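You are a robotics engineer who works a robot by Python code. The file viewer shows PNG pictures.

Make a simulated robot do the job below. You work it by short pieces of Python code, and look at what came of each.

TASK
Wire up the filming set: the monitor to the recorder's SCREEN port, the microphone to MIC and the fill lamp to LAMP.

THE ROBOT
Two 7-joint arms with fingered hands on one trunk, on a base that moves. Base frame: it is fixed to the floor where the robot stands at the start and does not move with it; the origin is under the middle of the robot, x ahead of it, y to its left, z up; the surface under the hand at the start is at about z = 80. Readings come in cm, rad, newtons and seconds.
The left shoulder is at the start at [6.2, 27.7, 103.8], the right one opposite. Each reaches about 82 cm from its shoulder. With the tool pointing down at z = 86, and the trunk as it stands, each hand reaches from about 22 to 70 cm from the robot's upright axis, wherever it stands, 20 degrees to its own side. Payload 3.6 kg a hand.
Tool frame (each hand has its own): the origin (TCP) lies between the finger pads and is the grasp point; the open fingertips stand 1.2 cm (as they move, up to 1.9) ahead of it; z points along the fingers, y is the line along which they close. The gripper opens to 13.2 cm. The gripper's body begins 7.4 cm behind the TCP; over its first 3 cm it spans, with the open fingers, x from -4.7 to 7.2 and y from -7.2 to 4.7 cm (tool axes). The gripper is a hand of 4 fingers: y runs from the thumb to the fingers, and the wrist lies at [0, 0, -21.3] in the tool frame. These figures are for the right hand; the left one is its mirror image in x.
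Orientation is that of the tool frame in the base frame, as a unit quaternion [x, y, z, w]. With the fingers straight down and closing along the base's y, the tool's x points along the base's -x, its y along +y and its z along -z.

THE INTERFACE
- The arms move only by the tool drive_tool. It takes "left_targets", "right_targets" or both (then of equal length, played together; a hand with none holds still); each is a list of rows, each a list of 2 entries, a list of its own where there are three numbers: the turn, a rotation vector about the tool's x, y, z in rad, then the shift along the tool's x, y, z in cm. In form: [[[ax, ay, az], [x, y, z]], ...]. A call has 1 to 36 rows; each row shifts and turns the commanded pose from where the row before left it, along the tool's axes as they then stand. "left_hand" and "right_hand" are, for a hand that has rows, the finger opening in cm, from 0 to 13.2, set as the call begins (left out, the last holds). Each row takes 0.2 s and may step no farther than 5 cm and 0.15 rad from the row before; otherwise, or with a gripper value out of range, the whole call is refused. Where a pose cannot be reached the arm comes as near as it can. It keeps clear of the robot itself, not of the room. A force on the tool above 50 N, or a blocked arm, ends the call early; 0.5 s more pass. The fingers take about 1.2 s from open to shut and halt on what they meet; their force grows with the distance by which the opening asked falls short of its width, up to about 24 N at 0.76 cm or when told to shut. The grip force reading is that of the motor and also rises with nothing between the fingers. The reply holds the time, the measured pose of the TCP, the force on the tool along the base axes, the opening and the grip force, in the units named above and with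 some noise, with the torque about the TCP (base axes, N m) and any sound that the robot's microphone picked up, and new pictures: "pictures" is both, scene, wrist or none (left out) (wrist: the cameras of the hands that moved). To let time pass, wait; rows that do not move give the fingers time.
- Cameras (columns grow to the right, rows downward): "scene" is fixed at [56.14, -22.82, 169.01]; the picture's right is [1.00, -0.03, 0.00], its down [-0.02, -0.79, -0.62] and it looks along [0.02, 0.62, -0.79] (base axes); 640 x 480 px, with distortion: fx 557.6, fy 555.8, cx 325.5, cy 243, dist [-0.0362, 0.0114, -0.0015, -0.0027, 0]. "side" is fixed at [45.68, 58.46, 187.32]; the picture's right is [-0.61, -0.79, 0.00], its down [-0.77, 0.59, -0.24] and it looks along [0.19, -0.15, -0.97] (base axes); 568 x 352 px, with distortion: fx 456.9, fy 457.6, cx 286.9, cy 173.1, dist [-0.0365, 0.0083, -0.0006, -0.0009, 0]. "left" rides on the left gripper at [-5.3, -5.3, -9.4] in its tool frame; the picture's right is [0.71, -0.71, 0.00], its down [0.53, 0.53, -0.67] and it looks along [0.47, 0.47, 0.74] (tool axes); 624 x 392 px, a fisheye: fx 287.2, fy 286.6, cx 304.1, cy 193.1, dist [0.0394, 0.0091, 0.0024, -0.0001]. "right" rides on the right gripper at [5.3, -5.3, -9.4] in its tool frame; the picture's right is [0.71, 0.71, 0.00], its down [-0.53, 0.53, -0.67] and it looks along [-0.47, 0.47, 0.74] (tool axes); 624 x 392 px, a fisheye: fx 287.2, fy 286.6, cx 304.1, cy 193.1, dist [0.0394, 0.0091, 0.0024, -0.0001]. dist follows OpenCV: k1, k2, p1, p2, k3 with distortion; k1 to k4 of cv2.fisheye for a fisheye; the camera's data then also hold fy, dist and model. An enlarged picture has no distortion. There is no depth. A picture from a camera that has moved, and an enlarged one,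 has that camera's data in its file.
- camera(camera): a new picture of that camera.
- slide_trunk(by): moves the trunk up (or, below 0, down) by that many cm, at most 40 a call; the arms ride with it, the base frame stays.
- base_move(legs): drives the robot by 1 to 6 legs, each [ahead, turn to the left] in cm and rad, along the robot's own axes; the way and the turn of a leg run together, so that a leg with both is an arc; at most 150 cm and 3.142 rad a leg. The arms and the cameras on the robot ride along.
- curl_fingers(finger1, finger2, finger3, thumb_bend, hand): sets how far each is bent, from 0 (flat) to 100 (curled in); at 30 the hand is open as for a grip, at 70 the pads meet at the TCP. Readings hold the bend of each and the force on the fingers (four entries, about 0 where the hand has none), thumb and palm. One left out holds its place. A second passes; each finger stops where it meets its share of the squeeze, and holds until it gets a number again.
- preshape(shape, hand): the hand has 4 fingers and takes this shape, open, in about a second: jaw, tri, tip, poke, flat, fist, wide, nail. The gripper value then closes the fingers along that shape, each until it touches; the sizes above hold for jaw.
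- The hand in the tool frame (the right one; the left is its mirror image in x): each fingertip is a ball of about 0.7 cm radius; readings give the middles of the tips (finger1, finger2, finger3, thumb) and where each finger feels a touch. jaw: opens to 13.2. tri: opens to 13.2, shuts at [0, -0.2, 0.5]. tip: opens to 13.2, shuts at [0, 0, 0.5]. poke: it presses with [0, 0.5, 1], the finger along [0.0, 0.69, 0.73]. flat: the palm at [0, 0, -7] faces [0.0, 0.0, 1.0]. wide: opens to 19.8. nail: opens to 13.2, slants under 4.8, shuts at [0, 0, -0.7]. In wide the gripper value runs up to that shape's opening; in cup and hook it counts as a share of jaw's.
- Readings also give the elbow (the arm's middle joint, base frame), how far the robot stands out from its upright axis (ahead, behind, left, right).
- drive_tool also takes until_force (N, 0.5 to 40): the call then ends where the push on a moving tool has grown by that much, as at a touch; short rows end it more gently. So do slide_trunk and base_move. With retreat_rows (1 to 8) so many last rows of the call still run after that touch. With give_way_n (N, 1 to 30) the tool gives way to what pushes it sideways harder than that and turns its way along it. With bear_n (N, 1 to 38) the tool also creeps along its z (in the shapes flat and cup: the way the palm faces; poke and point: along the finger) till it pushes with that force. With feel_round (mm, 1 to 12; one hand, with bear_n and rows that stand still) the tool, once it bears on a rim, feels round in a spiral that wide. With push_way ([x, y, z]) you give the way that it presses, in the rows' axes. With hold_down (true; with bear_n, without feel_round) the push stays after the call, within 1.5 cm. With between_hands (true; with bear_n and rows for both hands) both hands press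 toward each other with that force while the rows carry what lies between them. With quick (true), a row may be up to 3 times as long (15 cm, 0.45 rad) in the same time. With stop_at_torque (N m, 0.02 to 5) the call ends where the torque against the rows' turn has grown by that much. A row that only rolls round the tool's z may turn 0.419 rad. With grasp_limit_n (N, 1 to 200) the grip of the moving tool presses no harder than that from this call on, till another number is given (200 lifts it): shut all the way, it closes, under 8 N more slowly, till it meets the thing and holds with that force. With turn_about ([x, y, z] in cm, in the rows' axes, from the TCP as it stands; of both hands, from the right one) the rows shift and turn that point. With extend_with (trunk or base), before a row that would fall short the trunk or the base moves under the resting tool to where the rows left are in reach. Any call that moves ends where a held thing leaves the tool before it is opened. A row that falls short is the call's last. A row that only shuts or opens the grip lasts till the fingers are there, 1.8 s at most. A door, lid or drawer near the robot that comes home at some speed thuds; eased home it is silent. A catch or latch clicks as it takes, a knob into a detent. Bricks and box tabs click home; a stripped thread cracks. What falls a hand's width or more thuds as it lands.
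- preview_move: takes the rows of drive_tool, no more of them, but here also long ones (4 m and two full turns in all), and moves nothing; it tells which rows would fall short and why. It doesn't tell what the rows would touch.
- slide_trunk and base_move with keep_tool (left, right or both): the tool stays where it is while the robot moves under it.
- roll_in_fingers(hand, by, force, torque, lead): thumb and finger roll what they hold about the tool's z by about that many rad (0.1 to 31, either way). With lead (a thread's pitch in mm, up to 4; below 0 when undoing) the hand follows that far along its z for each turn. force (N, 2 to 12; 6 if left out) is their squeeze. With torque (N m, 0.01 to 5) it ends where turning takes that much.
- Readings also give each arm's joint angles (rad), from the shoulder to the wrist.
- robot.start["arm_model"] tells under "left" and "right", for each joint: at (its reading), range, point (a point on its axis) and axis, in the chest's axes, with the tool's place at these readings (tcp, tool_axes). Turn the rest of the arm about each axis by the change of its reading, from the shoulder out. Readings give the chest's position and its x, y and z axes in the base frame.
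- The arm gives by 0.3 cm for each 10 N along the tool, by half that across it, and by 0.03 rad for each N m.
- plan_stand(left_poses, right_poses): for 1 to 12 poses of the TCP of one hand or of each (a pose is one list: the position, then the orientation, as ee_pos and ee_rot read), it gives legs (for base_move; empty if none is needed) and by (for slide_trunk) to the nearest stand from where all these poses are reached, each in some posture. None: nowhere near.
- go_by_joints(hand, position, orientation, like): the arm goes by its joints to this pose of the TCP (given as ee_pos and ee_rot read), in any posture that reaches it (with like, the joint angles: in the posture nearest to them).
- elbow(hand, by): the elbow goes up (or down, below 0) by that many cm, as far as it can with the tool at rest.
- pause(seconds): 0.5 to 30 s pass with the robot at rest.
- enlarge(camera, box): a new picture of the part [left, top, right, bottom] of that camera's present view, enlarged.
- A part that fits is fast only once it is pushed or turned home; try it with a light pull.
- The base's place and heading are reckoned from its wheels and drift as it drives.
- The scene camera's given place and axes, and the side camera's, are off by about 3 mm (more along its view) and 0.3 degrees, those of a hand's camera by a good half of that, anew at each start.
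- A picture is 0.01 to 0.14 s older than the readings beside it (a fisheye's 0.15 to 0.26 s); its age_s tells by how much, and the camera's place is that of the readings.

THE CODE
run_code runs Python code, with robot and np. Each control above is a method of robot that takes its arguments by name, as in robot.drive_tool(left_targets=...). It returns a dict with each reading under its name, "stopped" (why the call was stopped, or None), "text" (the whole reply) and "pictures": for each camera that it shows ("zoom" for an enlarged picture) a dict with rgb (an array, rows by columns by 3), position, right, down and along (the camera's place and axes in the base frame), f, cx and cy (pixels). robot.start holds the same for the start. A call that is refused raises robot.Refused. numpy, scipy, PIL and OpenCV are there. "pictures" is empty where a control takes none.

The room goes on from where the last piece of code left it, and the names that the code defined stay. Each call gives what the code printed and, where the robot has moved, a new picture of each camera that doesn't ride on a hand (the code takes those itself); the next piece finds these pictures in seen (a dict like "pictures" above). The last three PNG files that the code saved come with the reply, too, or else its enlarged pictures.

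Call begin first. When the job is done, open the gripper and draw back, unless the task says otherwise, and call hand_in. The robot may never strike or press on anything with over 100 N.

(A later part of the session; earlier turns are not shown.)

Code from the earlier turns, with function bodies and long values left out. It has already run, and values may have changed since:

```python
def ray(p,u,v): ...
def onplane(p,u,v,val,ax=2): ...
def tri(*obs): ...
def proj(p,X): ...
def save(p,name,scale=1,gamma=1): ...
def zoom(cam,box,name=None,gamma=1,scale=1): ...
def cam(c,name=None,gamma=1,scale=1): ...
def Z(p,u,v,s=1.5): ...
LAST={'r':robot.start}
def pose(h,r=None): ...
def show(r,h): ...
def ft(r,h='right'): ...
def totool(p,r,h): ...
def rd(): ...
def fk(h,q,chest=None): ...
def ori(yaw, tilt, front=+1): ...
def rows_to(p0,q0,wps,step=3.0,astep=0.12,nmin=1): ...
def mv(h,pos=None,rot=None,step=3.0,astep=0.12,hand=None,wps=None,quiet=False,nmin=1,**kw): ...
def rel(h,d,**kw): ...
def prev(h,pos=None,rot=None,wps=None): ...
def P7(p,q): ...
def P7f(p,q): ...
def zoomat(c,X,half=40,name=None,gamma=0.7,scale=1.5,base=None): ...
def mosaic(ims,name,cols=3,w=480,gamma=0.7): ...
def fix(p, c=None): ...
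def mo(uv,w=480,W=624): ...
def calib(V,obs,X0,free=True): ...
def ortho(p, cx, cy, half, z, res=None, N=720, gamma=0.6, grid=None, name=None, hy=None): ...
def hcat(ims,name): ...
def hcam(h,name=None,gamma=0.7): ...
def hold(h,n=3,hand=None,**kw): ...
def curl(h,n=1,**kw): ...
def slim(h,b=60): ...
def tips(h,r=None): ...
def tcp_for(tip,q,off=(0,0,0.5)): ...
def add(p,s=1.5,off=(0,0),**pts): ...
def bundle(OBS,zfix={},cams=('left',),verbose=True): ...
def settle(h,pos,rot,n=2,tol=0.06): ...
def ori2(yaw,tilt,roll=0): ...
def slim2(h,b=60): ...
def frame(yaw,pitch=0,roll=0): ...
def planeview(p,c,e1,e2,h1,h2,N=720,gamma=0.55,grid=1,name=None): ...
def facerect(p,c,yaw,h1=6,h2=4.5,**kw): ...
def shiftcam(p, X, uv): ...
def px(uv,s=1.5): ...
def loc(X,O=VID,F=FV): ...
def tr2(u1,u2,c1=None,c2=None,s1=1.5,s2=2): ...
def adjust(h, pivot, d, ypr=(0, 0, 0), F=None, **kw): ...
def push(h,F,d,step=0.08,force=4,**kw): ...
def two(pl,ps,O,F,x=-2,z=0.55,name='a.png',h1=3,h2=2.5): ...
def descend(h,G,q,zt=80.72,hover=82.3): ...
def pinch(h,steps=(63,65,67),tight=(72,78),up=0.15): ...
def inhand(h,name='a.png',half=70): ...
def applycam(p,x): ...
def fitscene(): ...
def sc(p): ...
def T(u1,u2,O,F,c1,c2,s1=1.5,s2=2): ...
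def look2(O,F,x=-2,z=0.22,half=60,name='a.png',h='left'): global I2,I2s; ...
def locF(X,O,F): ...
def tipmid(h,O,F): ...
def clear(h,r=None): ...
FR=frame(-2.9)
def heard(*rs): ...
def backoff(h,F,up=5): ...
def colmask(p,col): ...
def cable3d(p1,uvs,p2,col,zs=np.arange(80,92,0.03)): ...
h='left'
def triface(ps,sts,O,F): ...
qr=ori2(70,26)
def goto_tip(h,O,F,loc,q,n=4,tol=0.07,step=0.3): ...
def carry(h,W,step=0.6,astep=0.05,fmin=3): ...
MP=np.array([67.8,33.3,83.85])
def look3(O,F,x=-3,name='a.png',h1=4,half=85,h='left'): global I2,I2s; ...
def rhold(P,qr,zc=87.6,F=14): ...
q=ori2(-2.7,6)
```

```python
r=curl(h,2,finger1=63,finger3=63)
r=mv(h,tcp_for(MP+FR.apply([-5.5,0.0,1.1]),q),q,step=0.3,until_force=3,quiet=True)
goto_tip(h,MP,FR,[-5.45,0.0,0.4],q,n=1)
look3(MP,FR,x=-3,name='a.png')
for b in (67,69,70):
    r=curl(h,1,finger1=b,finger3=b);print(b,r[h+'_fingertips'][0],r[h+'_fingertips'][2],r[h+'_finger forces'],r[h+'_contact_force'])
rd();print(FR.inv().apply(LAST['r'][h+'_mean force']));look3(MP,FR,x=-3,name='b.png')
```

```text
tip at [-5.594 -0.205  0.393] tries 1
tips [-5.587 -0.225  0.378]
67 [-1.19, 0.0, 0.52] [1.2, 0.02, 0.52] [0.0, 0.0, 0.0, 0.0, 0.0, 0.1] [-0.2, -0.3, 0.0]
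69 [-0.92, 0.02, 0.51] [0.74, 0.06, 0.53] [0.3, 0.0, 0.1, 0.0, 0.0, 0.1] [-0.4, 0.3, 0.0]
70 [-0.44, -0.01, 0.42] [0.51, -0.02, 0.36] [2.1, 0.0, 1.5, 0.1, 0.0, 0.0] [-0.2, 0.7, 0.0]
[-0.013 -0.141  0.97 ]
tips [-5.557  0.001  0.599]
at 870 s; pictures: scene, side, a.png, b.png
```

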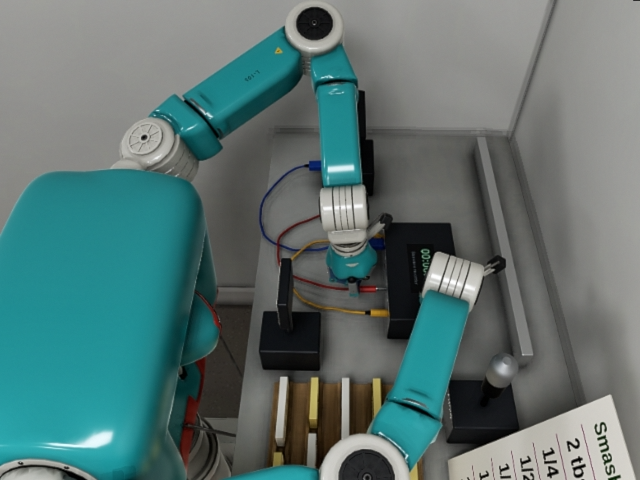

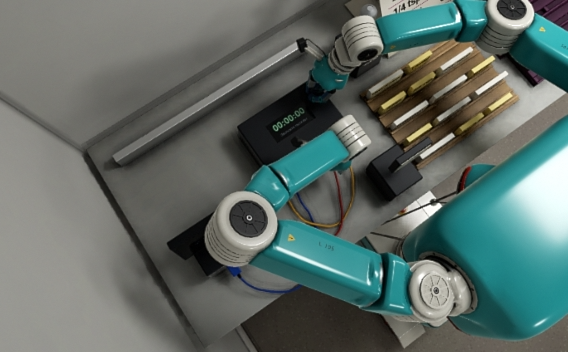

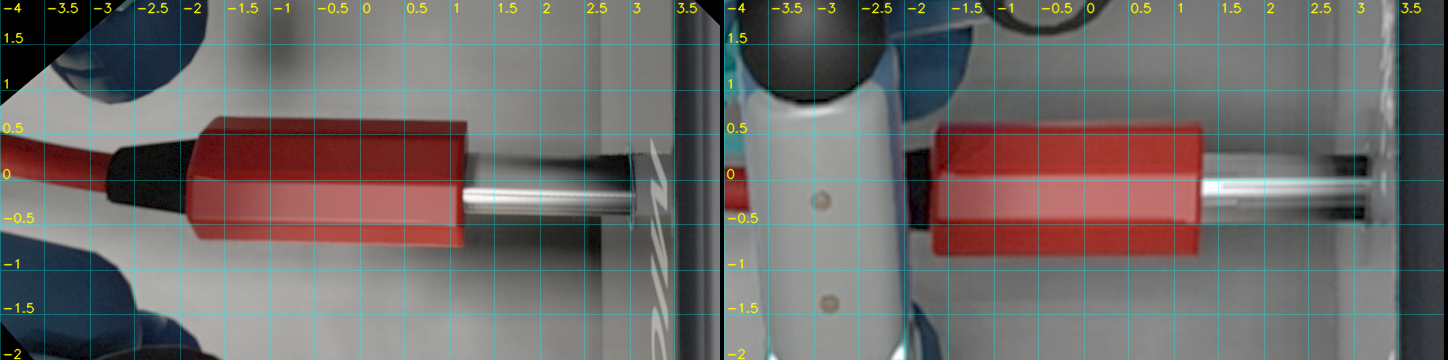

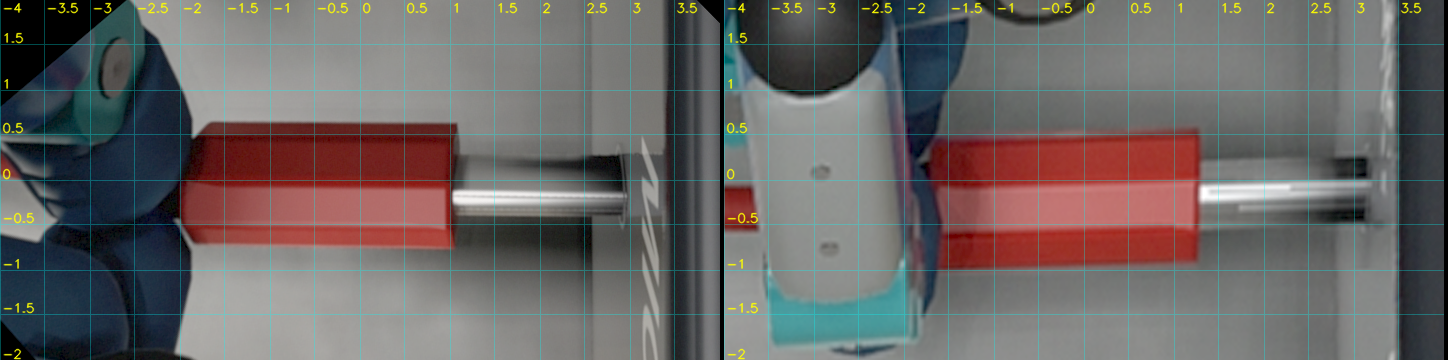

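```python
print([l for l in LAST['r']['text'].split('\n') if 'touch' in l.lower()])
r=curl(h,1,finger1=64,finger3=64)
goto_tip(h,MP,FR,[-5.4,0.0,0.2],q,n=2)
for b in (67,69):
    r=curl(h,1,finger1=b,finger3=b);print(b,r[h+'_fingertips'][0],r[h+'_fingertips'][2],r[h+'_finger forces'],r[h+'_contact_force'],[l for l in r['text'].split('\n') if 'touch' in l.lower() and 'left' in l])
rd();print(FR.inv().apply(LAST['r'][h+'_mean force']));look3(MP,FR,x=-3,name='b.png')
```

```text
['left_touch: [[-0.4, -0.28, 0.91], -, [0.2, -0.32, 1.0], -]', 'right_touch: [[0.48, 0.44, 1.2], -, [-0.6, 0.45, 1.25], -]']
tip at [-5.489 -0.12   0.213] tries 2
67 [-1.23, -0.03, 0.47] [1.14, 0.02, 0.51] [0.0, 0.0, 0.1, 0.0, 0.0, 0.1] [0.2, -0.4, -0.2] []
69 [-0.73, 0.02, 0.59] [0.89, -0.02, 0.56] [1.4, 0.0, 0.9, 0.1, 0.0, 0.0] [-0.2, 0.9, 0.5] ['left_touch: [[-0.39, -0.08, 0.84], -, [0.35, 0.0, 0.81], -]']
[ 0.153 -0.052  0.11 ]
tips [-5.408  0.025  0.246]
at 877 s; pictures: scene, side, b.png
```

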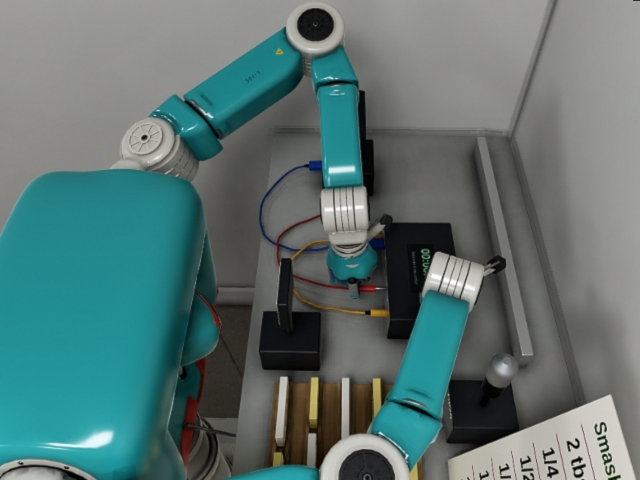

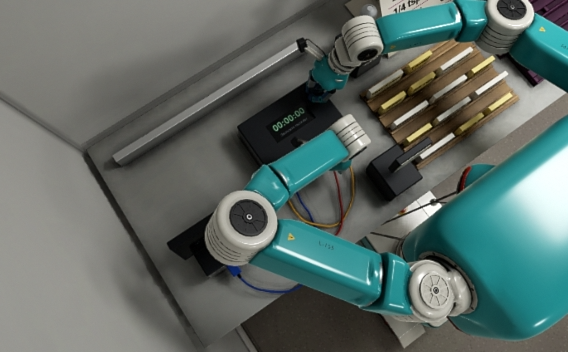

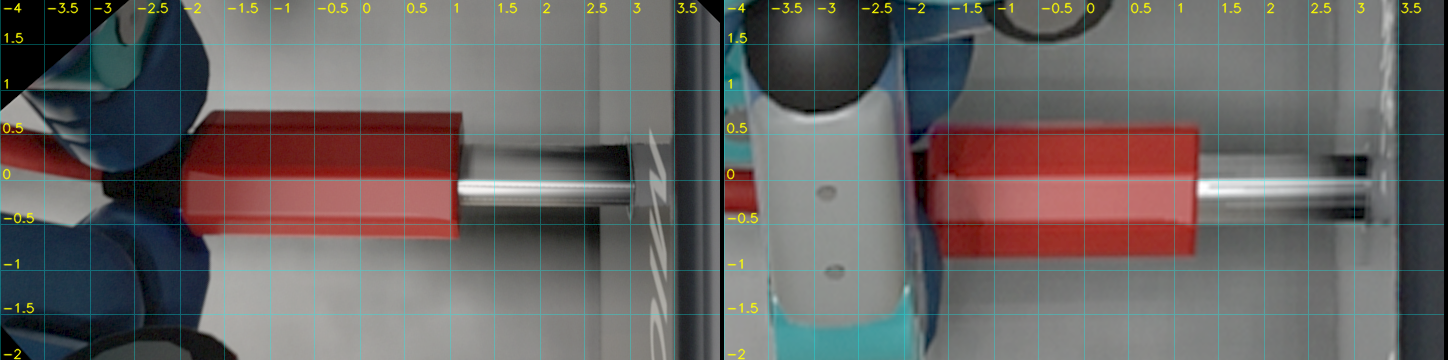

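```python
def tch(h='left'): return [l for l in LAST['r']['text'].split('\n') if l.startswith(h+'_touch')]
r=curl(h,1,finger1=70,finger3=70);ft(r,h);print(tch())
r=push(h,FR,[1.2,0,0.0],step=0.12,force=14);ft(LAST['r'],h);print(tch())
look3(MP,FR,x=-2.5,name='b.png')
```

```text
fingers [[-0.63, -0.03, 0.64], [0.01, -0.56, -2.25], [0.72, -0.03, 0.55], [0.04, 2.31, -3.79]] [69.0, 87.0, 68.0, 100.0] 3.54 [3.7, 0.1, 2.6, 0.1, 0.0, 0.1] 2.8
['left_touch: [[-0.22, -0.06, 0.81], -, [0.42, -0.03, 0.95], -]']
moved [ 0.983 -0.03   0.33 ] Fstop [-3.911  2.105  3.6  ] F [-4.169  2.843  5.29 ] fing [8.7, 0.1, 5.9, 0.1, 0.0, 0.0]  []
fingers [[-0.98, 0.05, 0.65], [0.01, -0.56, -2.25], [0.84, -0.01, 0.59], [-0.04, 2.24, -3.77]] [68.0, 87.0, 68.0, 100.0] 3.59 [8.7, 0.1, 5.9, 0.1, 0.0, 0.0] 7.9
['left_touch: [[-0.5, 0.07, 0.9], -, [0.57, -0.05, 0.9], -]']
tips [-4.538 -0.049  0.451]
at 881 s; pictures: scene, side, b.png
```

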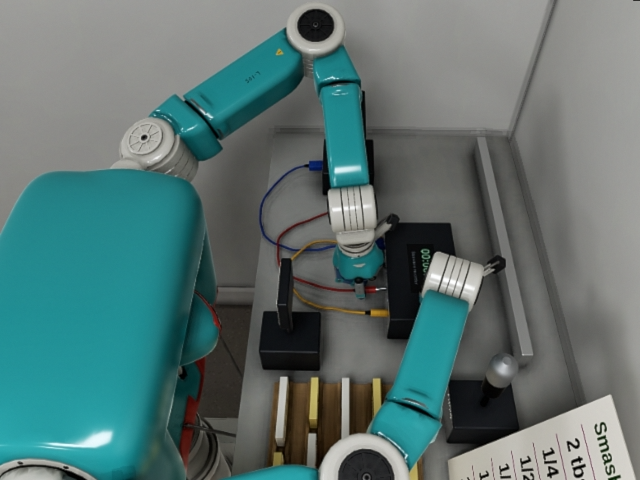

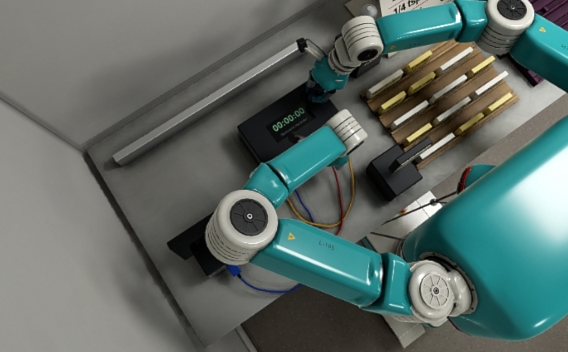

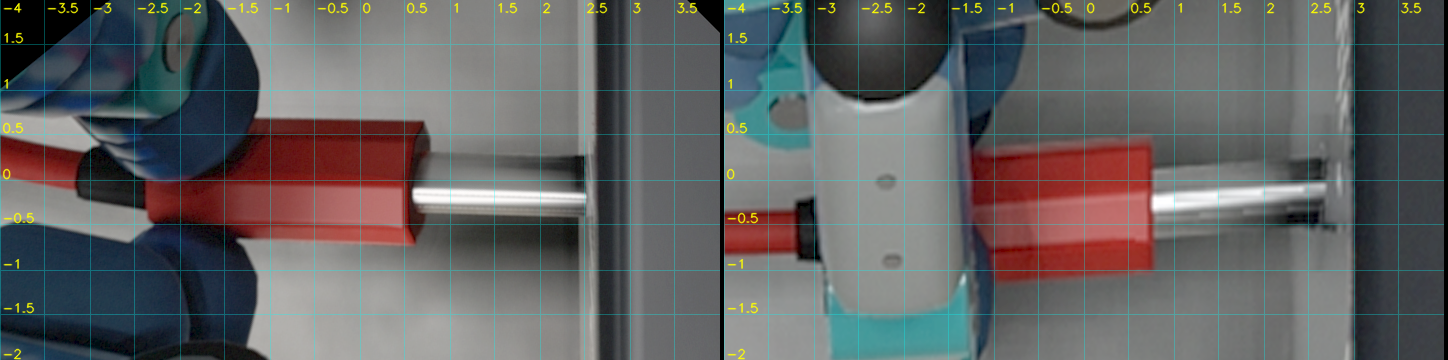

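```python
r=curl(h,2,finger1=61,finger3=61)
r=push(h,FR,[-0.5,0,9],step=0.8,force=4)
I=sc(zoomat('scene',MP+FR.apply([-3,-1,0]),53,'a.png'))
r=mv(h,[62,38,100],ori2(-2.7,6),step=1.0,until_force=4);clear(h)
r=robot.preshape(shape='tip',hand=h);LAST['r']=r;ft(r,h)
for w in (13.2,6,3,1.2,0):
    r=hold(h,8,hand=w);print(w);ft(r,h)
zoomat('scene',[62,38,102],110,'b.png')
```

```text
moved [-0.517 -0.066  9.06 ] Fstop [ 0.41 -0.18 -0.7 ] F [-0.245  0.088 -0.19 ] fing [0.0, 0.0, 0.1, 0.1, 0.1, 0.0]  []
t=891.5 left pos [ 62.11  38.01 100.14] z [ 0.102 -0.005 -0.995] y [-0.994  0.051 -0.102] F [0.0, 0.3, 0.6] w 3.88 g 0.0 elb [48.43, 64.47, 124.04] stop None
   clear []
tip [[-9.28, -0.06, -0.71], [0.01, 6.79, 0.68], [9.38, 0.01, -0.71], [0.03, -6.89, 0.72]] [9.0, 32.0, 9.0, 32.0] 12.78 [0.0, 0.0, 0.1, 0.0, 0.1, 0.1] 0.1
13.2
tip [[-9.61, 0.01, -0.95], [-0.02, 7.27, 0.55], [9.58, -0.03, -0.9], [-0.01, -7.23, 0.54]] [5.0, 30.0, 6.0, 30.0] 13.21 [0.0, 0.1, 0.0, 0.1, 0.0, 0.1] 0.0
6
tip [[-9.51, 0.0, -0.83], [0.09, 3.59, 0.5], [9.22, -0.02, -0.61], [-0.01, -3.57, 0.53]] [6.0, 52.0, 9.0, 52.0] 5.9 [0.0, 0.1, 0.0, 0.0, 0.0, 0.1] 0.1
3
tip [[-9.21, 0.0, -0.46], [-0.06, 2.09, 0.56], [9.55, 0.05, -0.9], [0.06, -2.15, 0.51]] [9.0, 61.0, 6.0, 60.0] 3.1 [0.1, 0.0, 0.0, 0.0, 0.1, 0.0] 0.0
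1.2
tip [[-9.06, 0.02, -0.34], [0.0, 1.33, 0.47], [9.1, 0.02, -0.47], [0.0, -1.24, 0.5]] [11.0, 66.0, 10.0, 67.0] 1.18 [0.0, 0.0, 0.1, 0.0, 0.1, 0.0] 0.1
0
tip [[-8.34, 0.0, 0.08], [0.02, 0.44, 0.52], [7.6, 0.06, 0.4], [0.01, -0.11, 0.47]] [20.0, 71.0, 27.0, 70.0] 0.0 [0.1, 0.1, 0.1, 0.0, 0.0, 0.0] 23.7
at 906 s; pictures: scene, side, a.png, b.png
```

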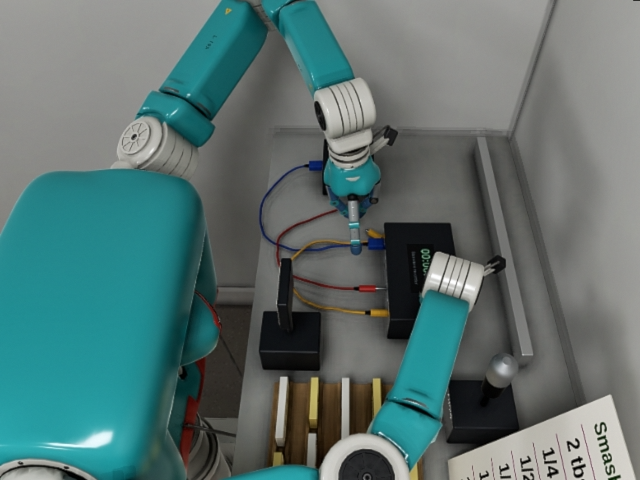

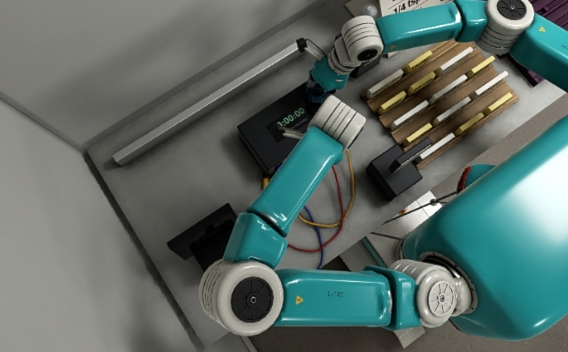

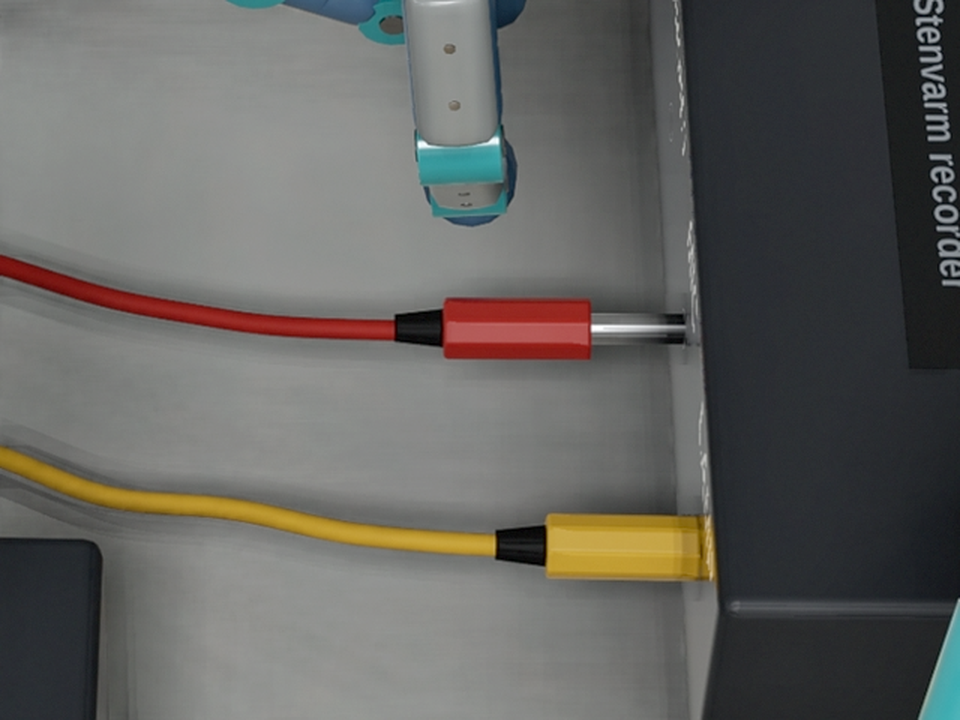

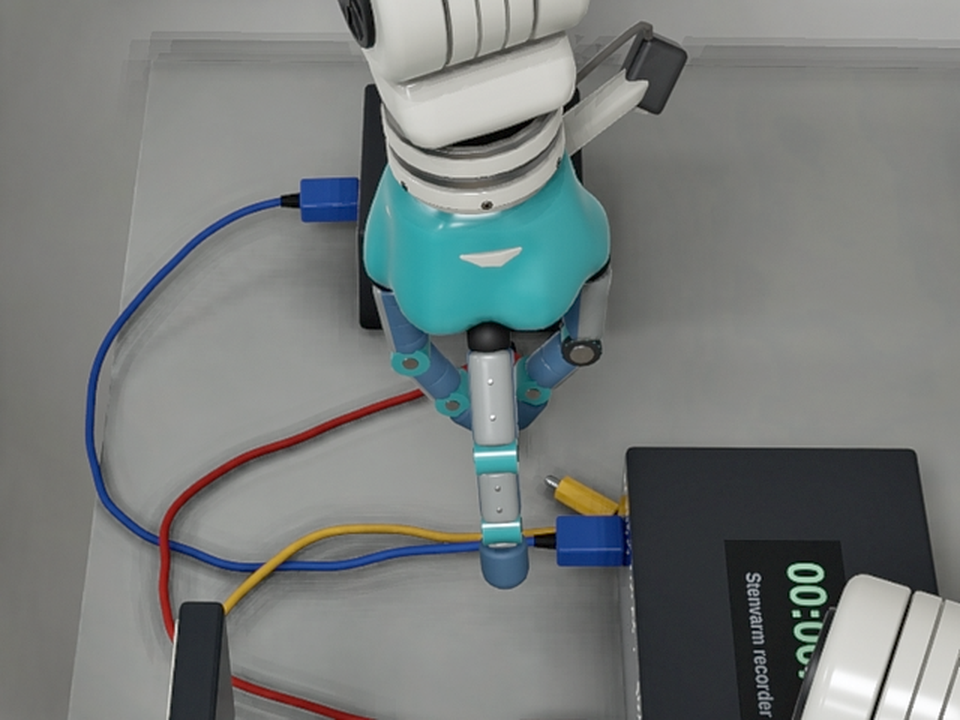

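```python
slim2(h,60)
r=curl(h,1,finger1=68,finger3=68);r=curl(h,1,finger1=72,finger3=72);ft(r,h)
q=ori2(-2.7,6)
r=mv(h,tcp_for(MP+FR.apply([-6.75,0.1,3]),q),q,step=1.0,until_force=3,quiet=True);clear(h)
goto_tip(h,MP,FR,[-6.75,0.1,1.3],q,n=1)
look3(MP,FR,x=-4.5,name='a.png')
r=push(h,FR,[0,0,-1.3],step=0.1,force=3);ft(LAST['r'],h);print(tch())
look3(MP,FR,x=-4.5,name='b.png')
```

```text
fingers [[-2.33, 0.01, 0.49], [0.0, -0.59, -2.21], [2.26, 0.02, 0.49], [-0.01, 2.29, -3.77]] [60.0, 87.0, 60.0, 100.0] 3.88 [0.1, 0.0, 0.0, 0.0, 0.0, 0.1] 0.1
fingers [[-0.64, 0.02, 0.47], [-0.04, -0.55, -2.33], [0.64, 0.02, 0.42], [0.01, 2.39, -3.79]] [71.0, 87.0, 71.0, 100.0] 3.38 [0.1, 0.1, 0.0, 0.0, 0.1, 0.1] 0.1
   clear ['wrist-lamp head:5.7', 'hand-lamp head:4.9']
tip at [-6.684  0.19   1.363] tries 1
tips [-6.71   0.19   1.415]
moved [ 0.1   -0.005 -1.18 ] Fstop [-1.518  0.324  0.5  ] F [-1.186 -0.511  0.76 ] fing [0.0, 0.1, 0.0, 0.1, 0.1, 0.0]  []
fingers [[-0.5, -0.01, 0.37], [-0.04, -0.55, -2.33], [0.51, -0.06, 0.43], [0.01, 2.39, -3.79]] [71.0, 87.0, 71.0, 100.0] 3.42 [0.0, 0.1, 0.0, 0.1, 0.1, 0.0] 0.0
[]
tips [-6.56   0.18   0.286]
at 931 s; pictures: scene, side, a.png, b.png
```

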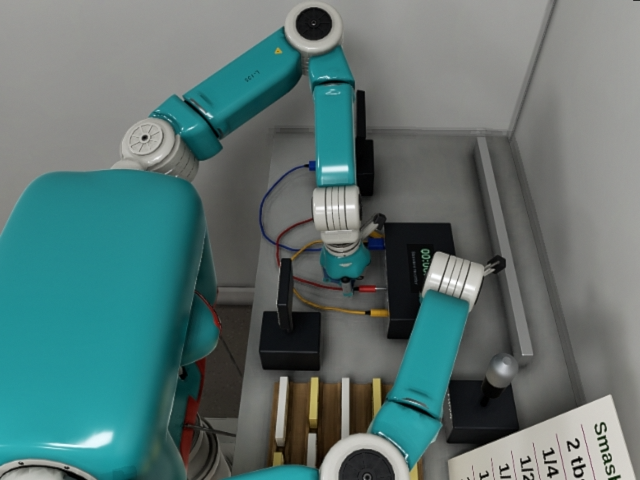

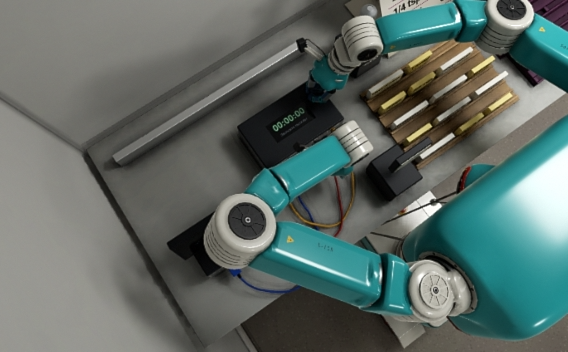

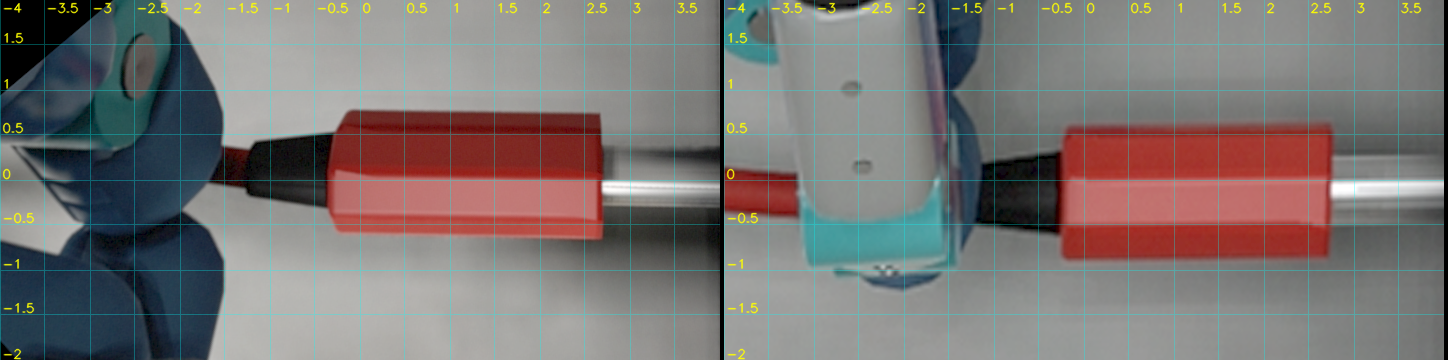

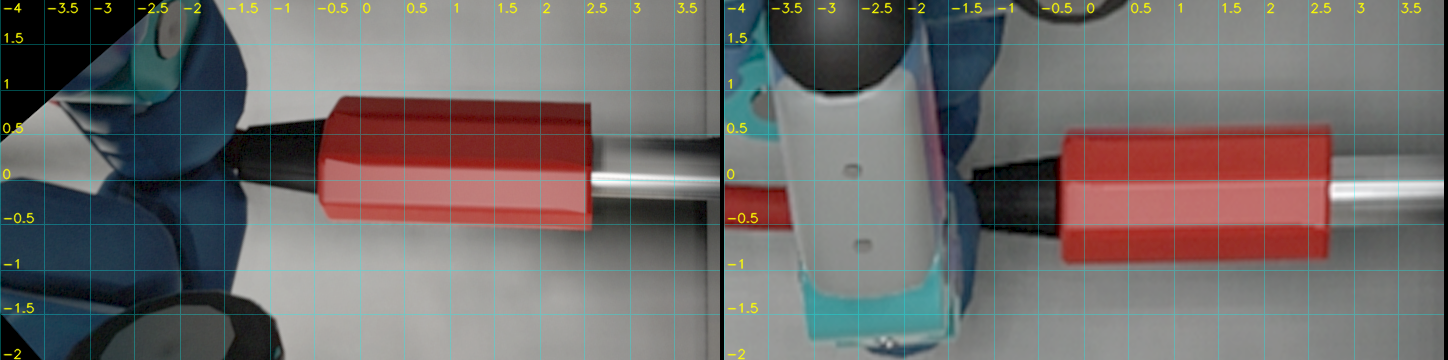

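```python
r=curl(h,1,finger1=73,finger3=73)
r=push(h,FR,[-0.05,0,-0.55],step=0.1,force=4);print(tch())
look3(MP,FR,x=-4.5,name='a.png')
r=push(h,FR,[0.5,0,0.0],step=0.06,force=5);ft(LAST['r'],h);print(tch())
look3(MP,FR,x=-3.5,name='b.png')
```

```text
moved [-0.038 -0.042 -0.62 ] Fstop [ 0.22  -0.389  2.2  ] F [ 1.096 -1.877  2.52 ] fing [0.0, 0.1, 0.0, 0.0, 0.1, 0.0]  []
[]
tips [-6.612  0.173 -0.245]
moved [ 0.273 -0.056 -0.06 ] Fstop [-4.    -0.102  0.9  ] F [-4.169 -0.131  1.22 ] fing [1.3, 0.0, 2.4, 0.0, 0.0, 0.1]  []
fingers [[-0.5, -0.08, 0.32], [-0.04, -0.55, -2.33], [0.39, 0.0, 0.27], [0.04, 2.43, -3.84]] [71.0, 87.0, 72.0, 100.0] 3.33 [1.3, 0.0, 2.4, 0.0, 0.0, 0.1] 2.2
['left_touch: [[-0.22, -0.27, 0.32], -, [0.32, -0.44, 0.3], -]']
tips [-6.332  0.142 -0.289]
at 937 s; pictures: scene, side, a.png, b.png
```

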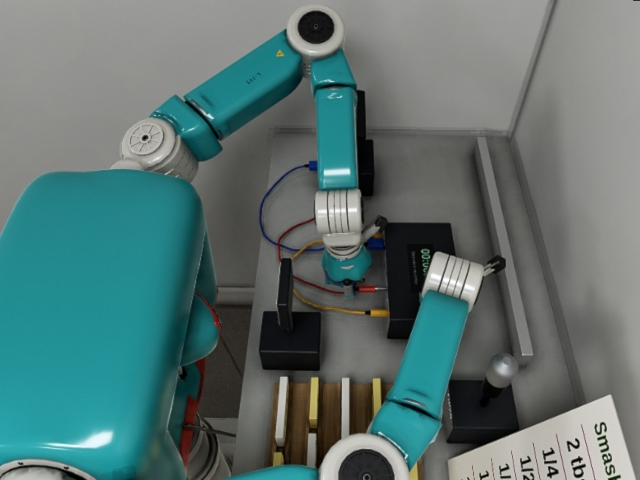

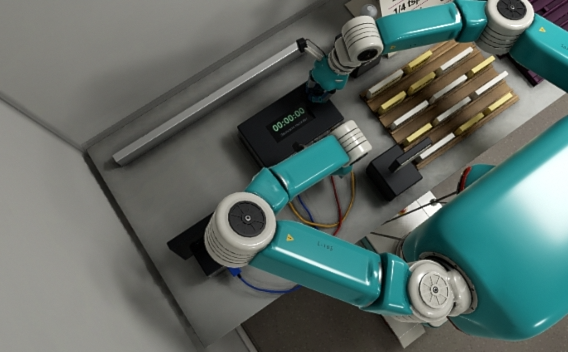

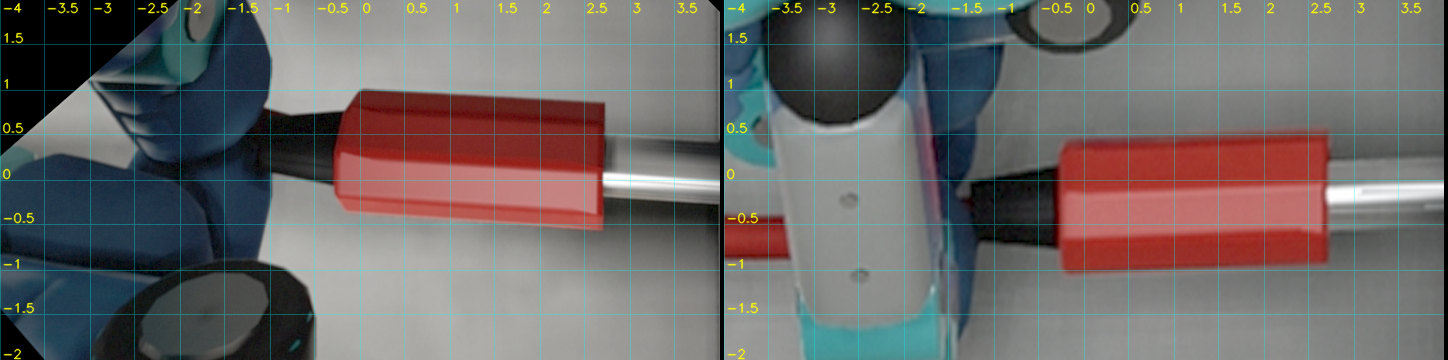

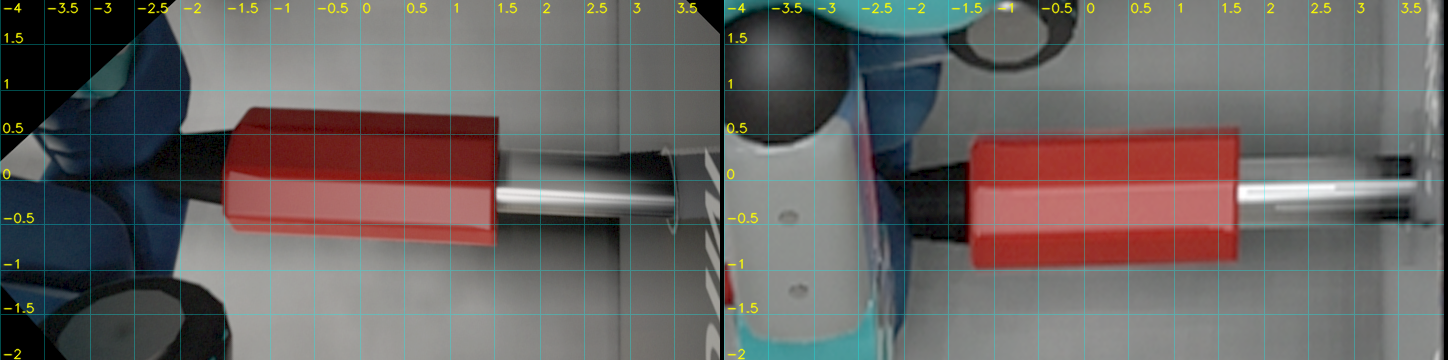

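```python
r=push(h,FR,[0.2,-0.03,0.42],step=0.07,force=8);ft(LAST['r'],h);print(tch())
look3(MP,FR,x=-3.5,name='a.png')
```

```text
t=938.3 left pos [61.29 33.82 84.02] z [ 0.107 -0.003 -0.994] y [-0.993  0.048 -0.107] F [-2.4, -0.4, 1.5] w 3.26 g 1.2 elb [56.41, 60.04, 118.2] stop stopped in row 4 (left hand): the held thing left the tool; the commanded pose is now the measured one
moved [-0.125  0.104  0.17 ] Fstop [-2.377 -0.521  1.5  ] F [-2.369 -0.48   0.99 ] fing [0.1, 0.0, 0.0, 0.0, 0.0, 0.1] stopped in row 4 (left hand): the held thing left the tool;  []
fingers [[-0.48, -0.05, 0.23], [-0.04, -0.55, -2.33], [0.28, 0.0, 0.24], [0.04, 2.43, -3.84]] [72.0, 87.0, 72.0, 100.0] 3.32 [0.1, 0.0, 0.0, 0.0, 0.0, 0.1] 0.1
[]
tips [-6.478  0.291 -0.061]
at 939 s; pictures: scene, side, a.png
```

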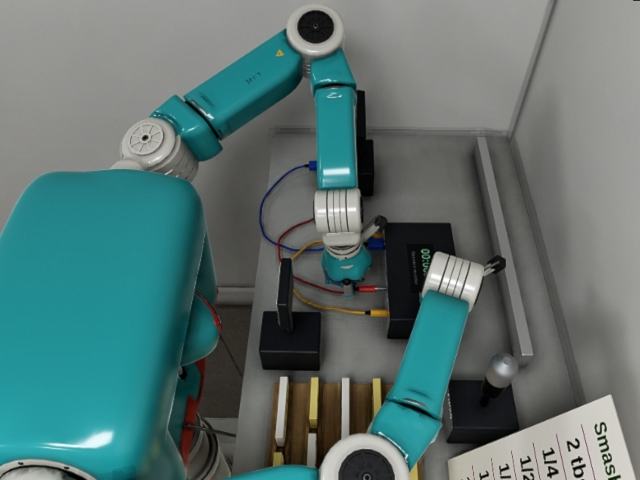

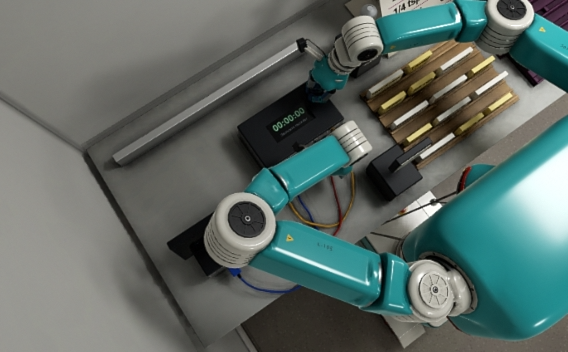

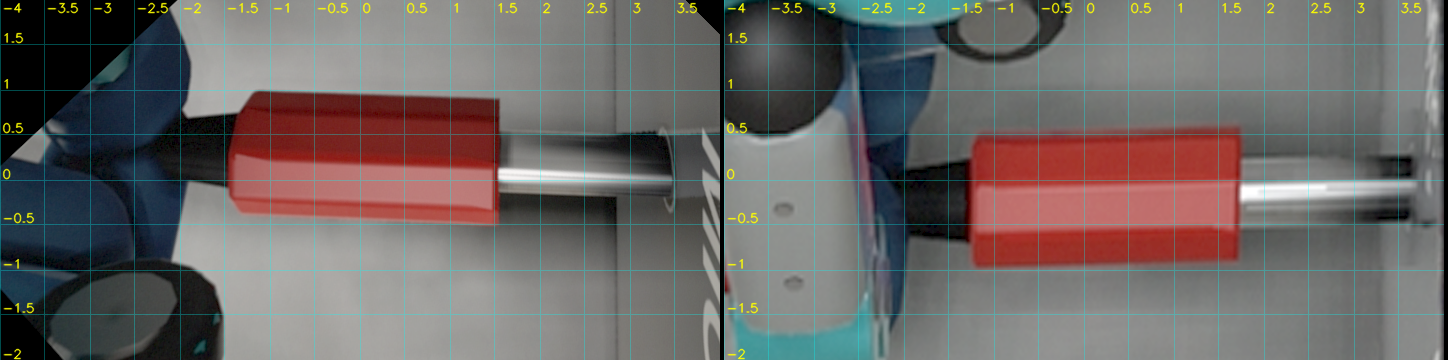

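```python
r=push(h,FR,[0.5,0,-0.08],step=0.08,force=12);print(tch())
r=push(h,FR,[0.5,-0.03,0.38],step=0.08,force=14);ft(LAST['r'],h);print(tch())
look3(MP,FR,x=-3.5,name='a.png')
```

```text
moved [ 0.182 -0.031 -0.31 ] Fstop [-8.025  0.294  1.6  ] F [-8.438 -0.057  1.1  ] fing [3.8, 0.0, 5.9, 0.0, 0.0, 0.0]  []
['left_touch: [[0.0, -0.3, 0.3], -, [0.35, -0.29, 0.19], -]']
t=942.1 left pos [61.42 33.77 83.7 ] z [ 0.1   -0.004 -0.995] y [-0.994  0.051 -0.1  ] F [-3.8, -0.3, 1.9] w 3.26 g 0.0 elb [56.32, 60.2, 117.93] stop stopped in row 3 (left hand): the held thing left the tool; the commanded pose is now the measured one
moved [-0.049 -0.013 -0.01 ] Fstop [-3.78  -0.492  1.9  ] F [-3.941 -0.079  2.   ] fing [0.0, 0.0, 0.0, 0.0, 0.0, 0.0] stopped in row 3 (left hand): the held thing left the tool;  []
fingers [[-0.37, -0.03, 0.24], [-0.04, -0.55, -2.33], [0.34, 0.06, 0.16], [0.11, 2.24, -3.88]] [72.0, 87.0, 72.0, 100.0] 3.27 [0.0, 0.0, 0.0, 0.0, 0.0, 0.0] 0.0
[]
tips [-6.39   0.162 -0.35 ]
at 943 s; pictures: scene, side, a.png
```

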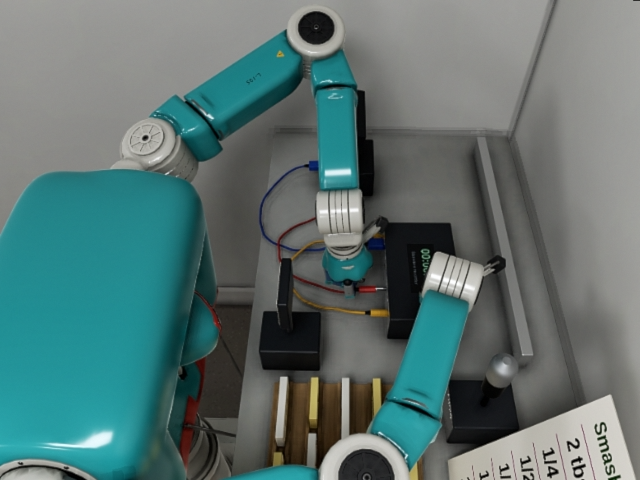

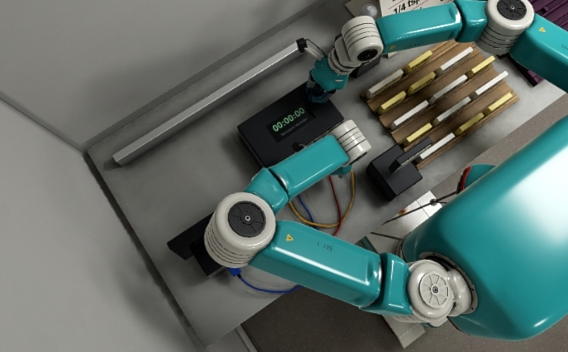

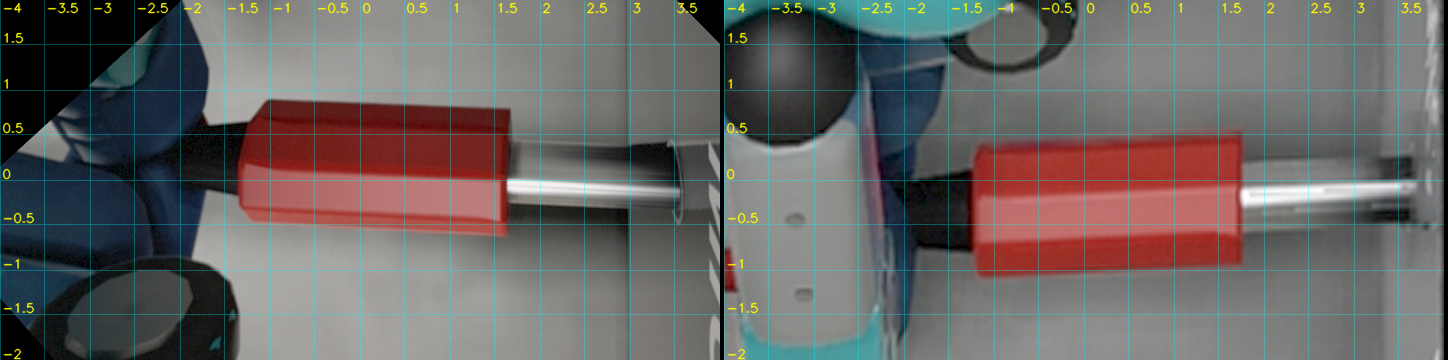

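```python
def pushw(h,F,ds,step=0.1,force=14,**kw):
    p0,q0=pose(h);W=[];p=p0.copy()
    for d in ds: p=p+F.apply(d);W.append((p.copy(),None))
    r=mv(h,wps=W,step=step,until_force=force,quiet=True,**kw);f1=F.inv().apply(r[h+'_contact_force']);r2=rd()
    print('moved',F.inv().apply(pose(h)[0]-p0),'Fstop',f1,'F',F.inv().apply(r2[h+'_mean force']),'fing',r2[h+'_finger forces'][:3],(r['stopped'] or '')[:75],heard(r,r2),tch(h));return r
r=pushw(h,FR,[[0.15,0,0.1],[0.25,0,0.5]],step=0.08,force=14)
look3(MP,FR,x=-3.5,name='a.png')
```

```text
moved [0.329 0.037 0.45 ] Fstop [-2.602 -0.032 -0.4  ] F [-3.252  0.356  0.08 ] fing [0.0, 0.0, 0.0]  [] []
tips [-5.995  0.179  0.026]
at 946 s; pictures: scene, side, a.png
```

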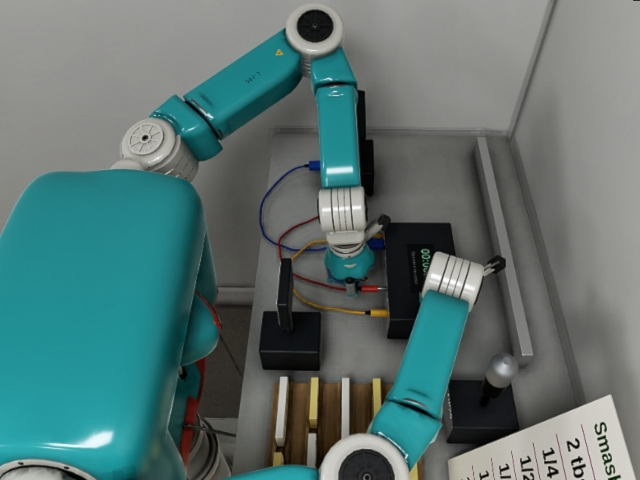

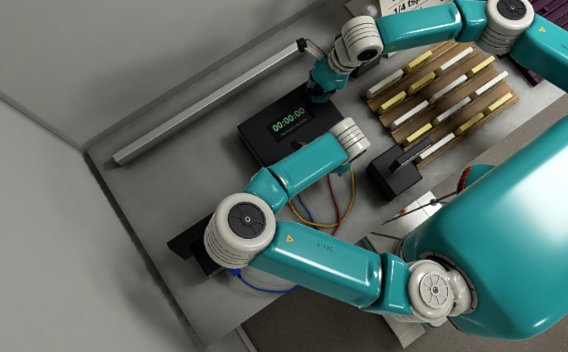

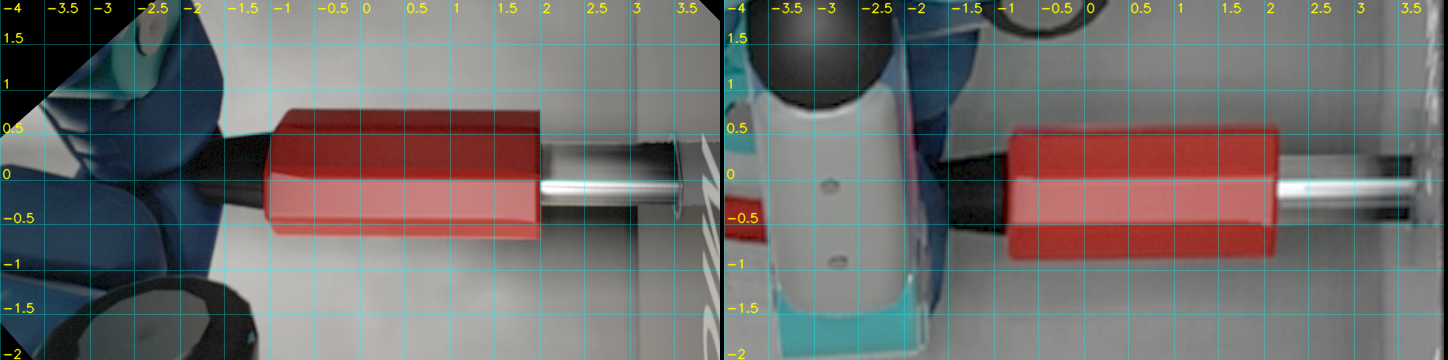

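```python
r=pushw(h,FR,[[0.3,-0.02,0.12],[0.9,0,0.03]],step=0.1,force=14)
look3(MP,FR,x=-2.5,name='a.png')
```

```text
moved [0.926 0.107 0.28 ] Fstop [-8.574 -0.735 -0.6  ] F [-9.71  -1.243 -0.43 ] fing [0.0, 0.0, 7.4]  [] ['left_touch: [-, -, [0.22, -0.29, 0.33], -]']
tips [-5.101  0.421  0.318]
at 949 s; pictures: scene, side, a.png
```

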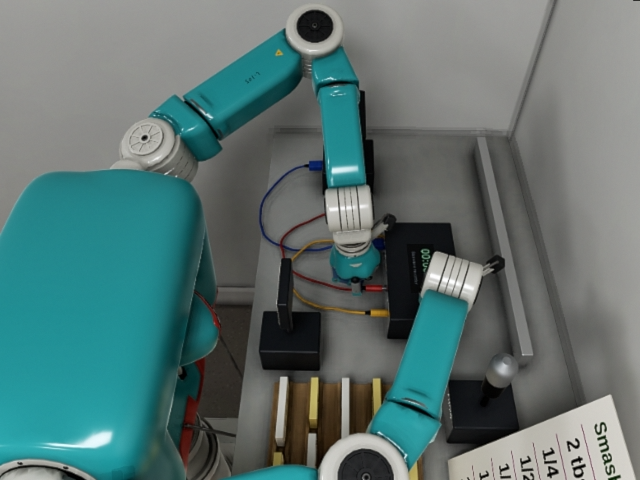

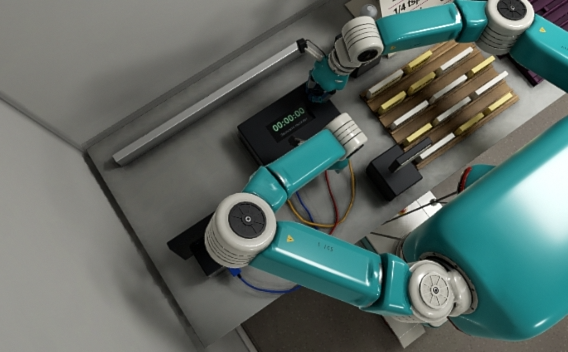

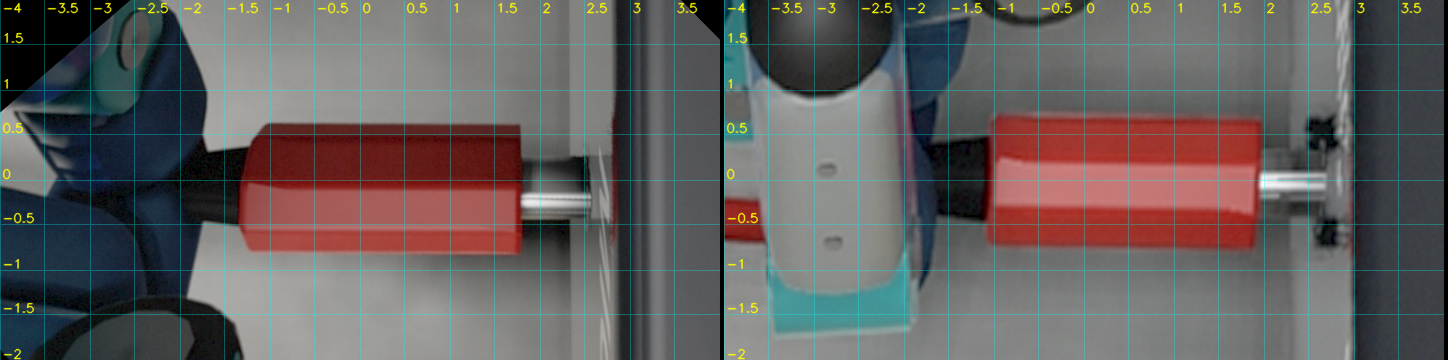

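```python
r=pushw(h,FR,[[0.25,-0.15,-0.08],[0.85,0,0.0]],step=0.1,force=10)
look3(MP,FR,x=-2.5,name='a.png')
```

```text
moved [ 0.765 -0.071 -0.21 ] Fstop [-16.066   0.888   0.7  ] F [-15.689   2.149   0.65 ] fing [4.5, 0.0, 10.8]  ['heard: snap'] ['left_touch: [[-0.01, -0.32, 0.22], -, [0.38, -0.24, 0.12], -]']
tips [-4.355  0.129  0.291]
at 953 s; pictures: scene, side, a.png
```

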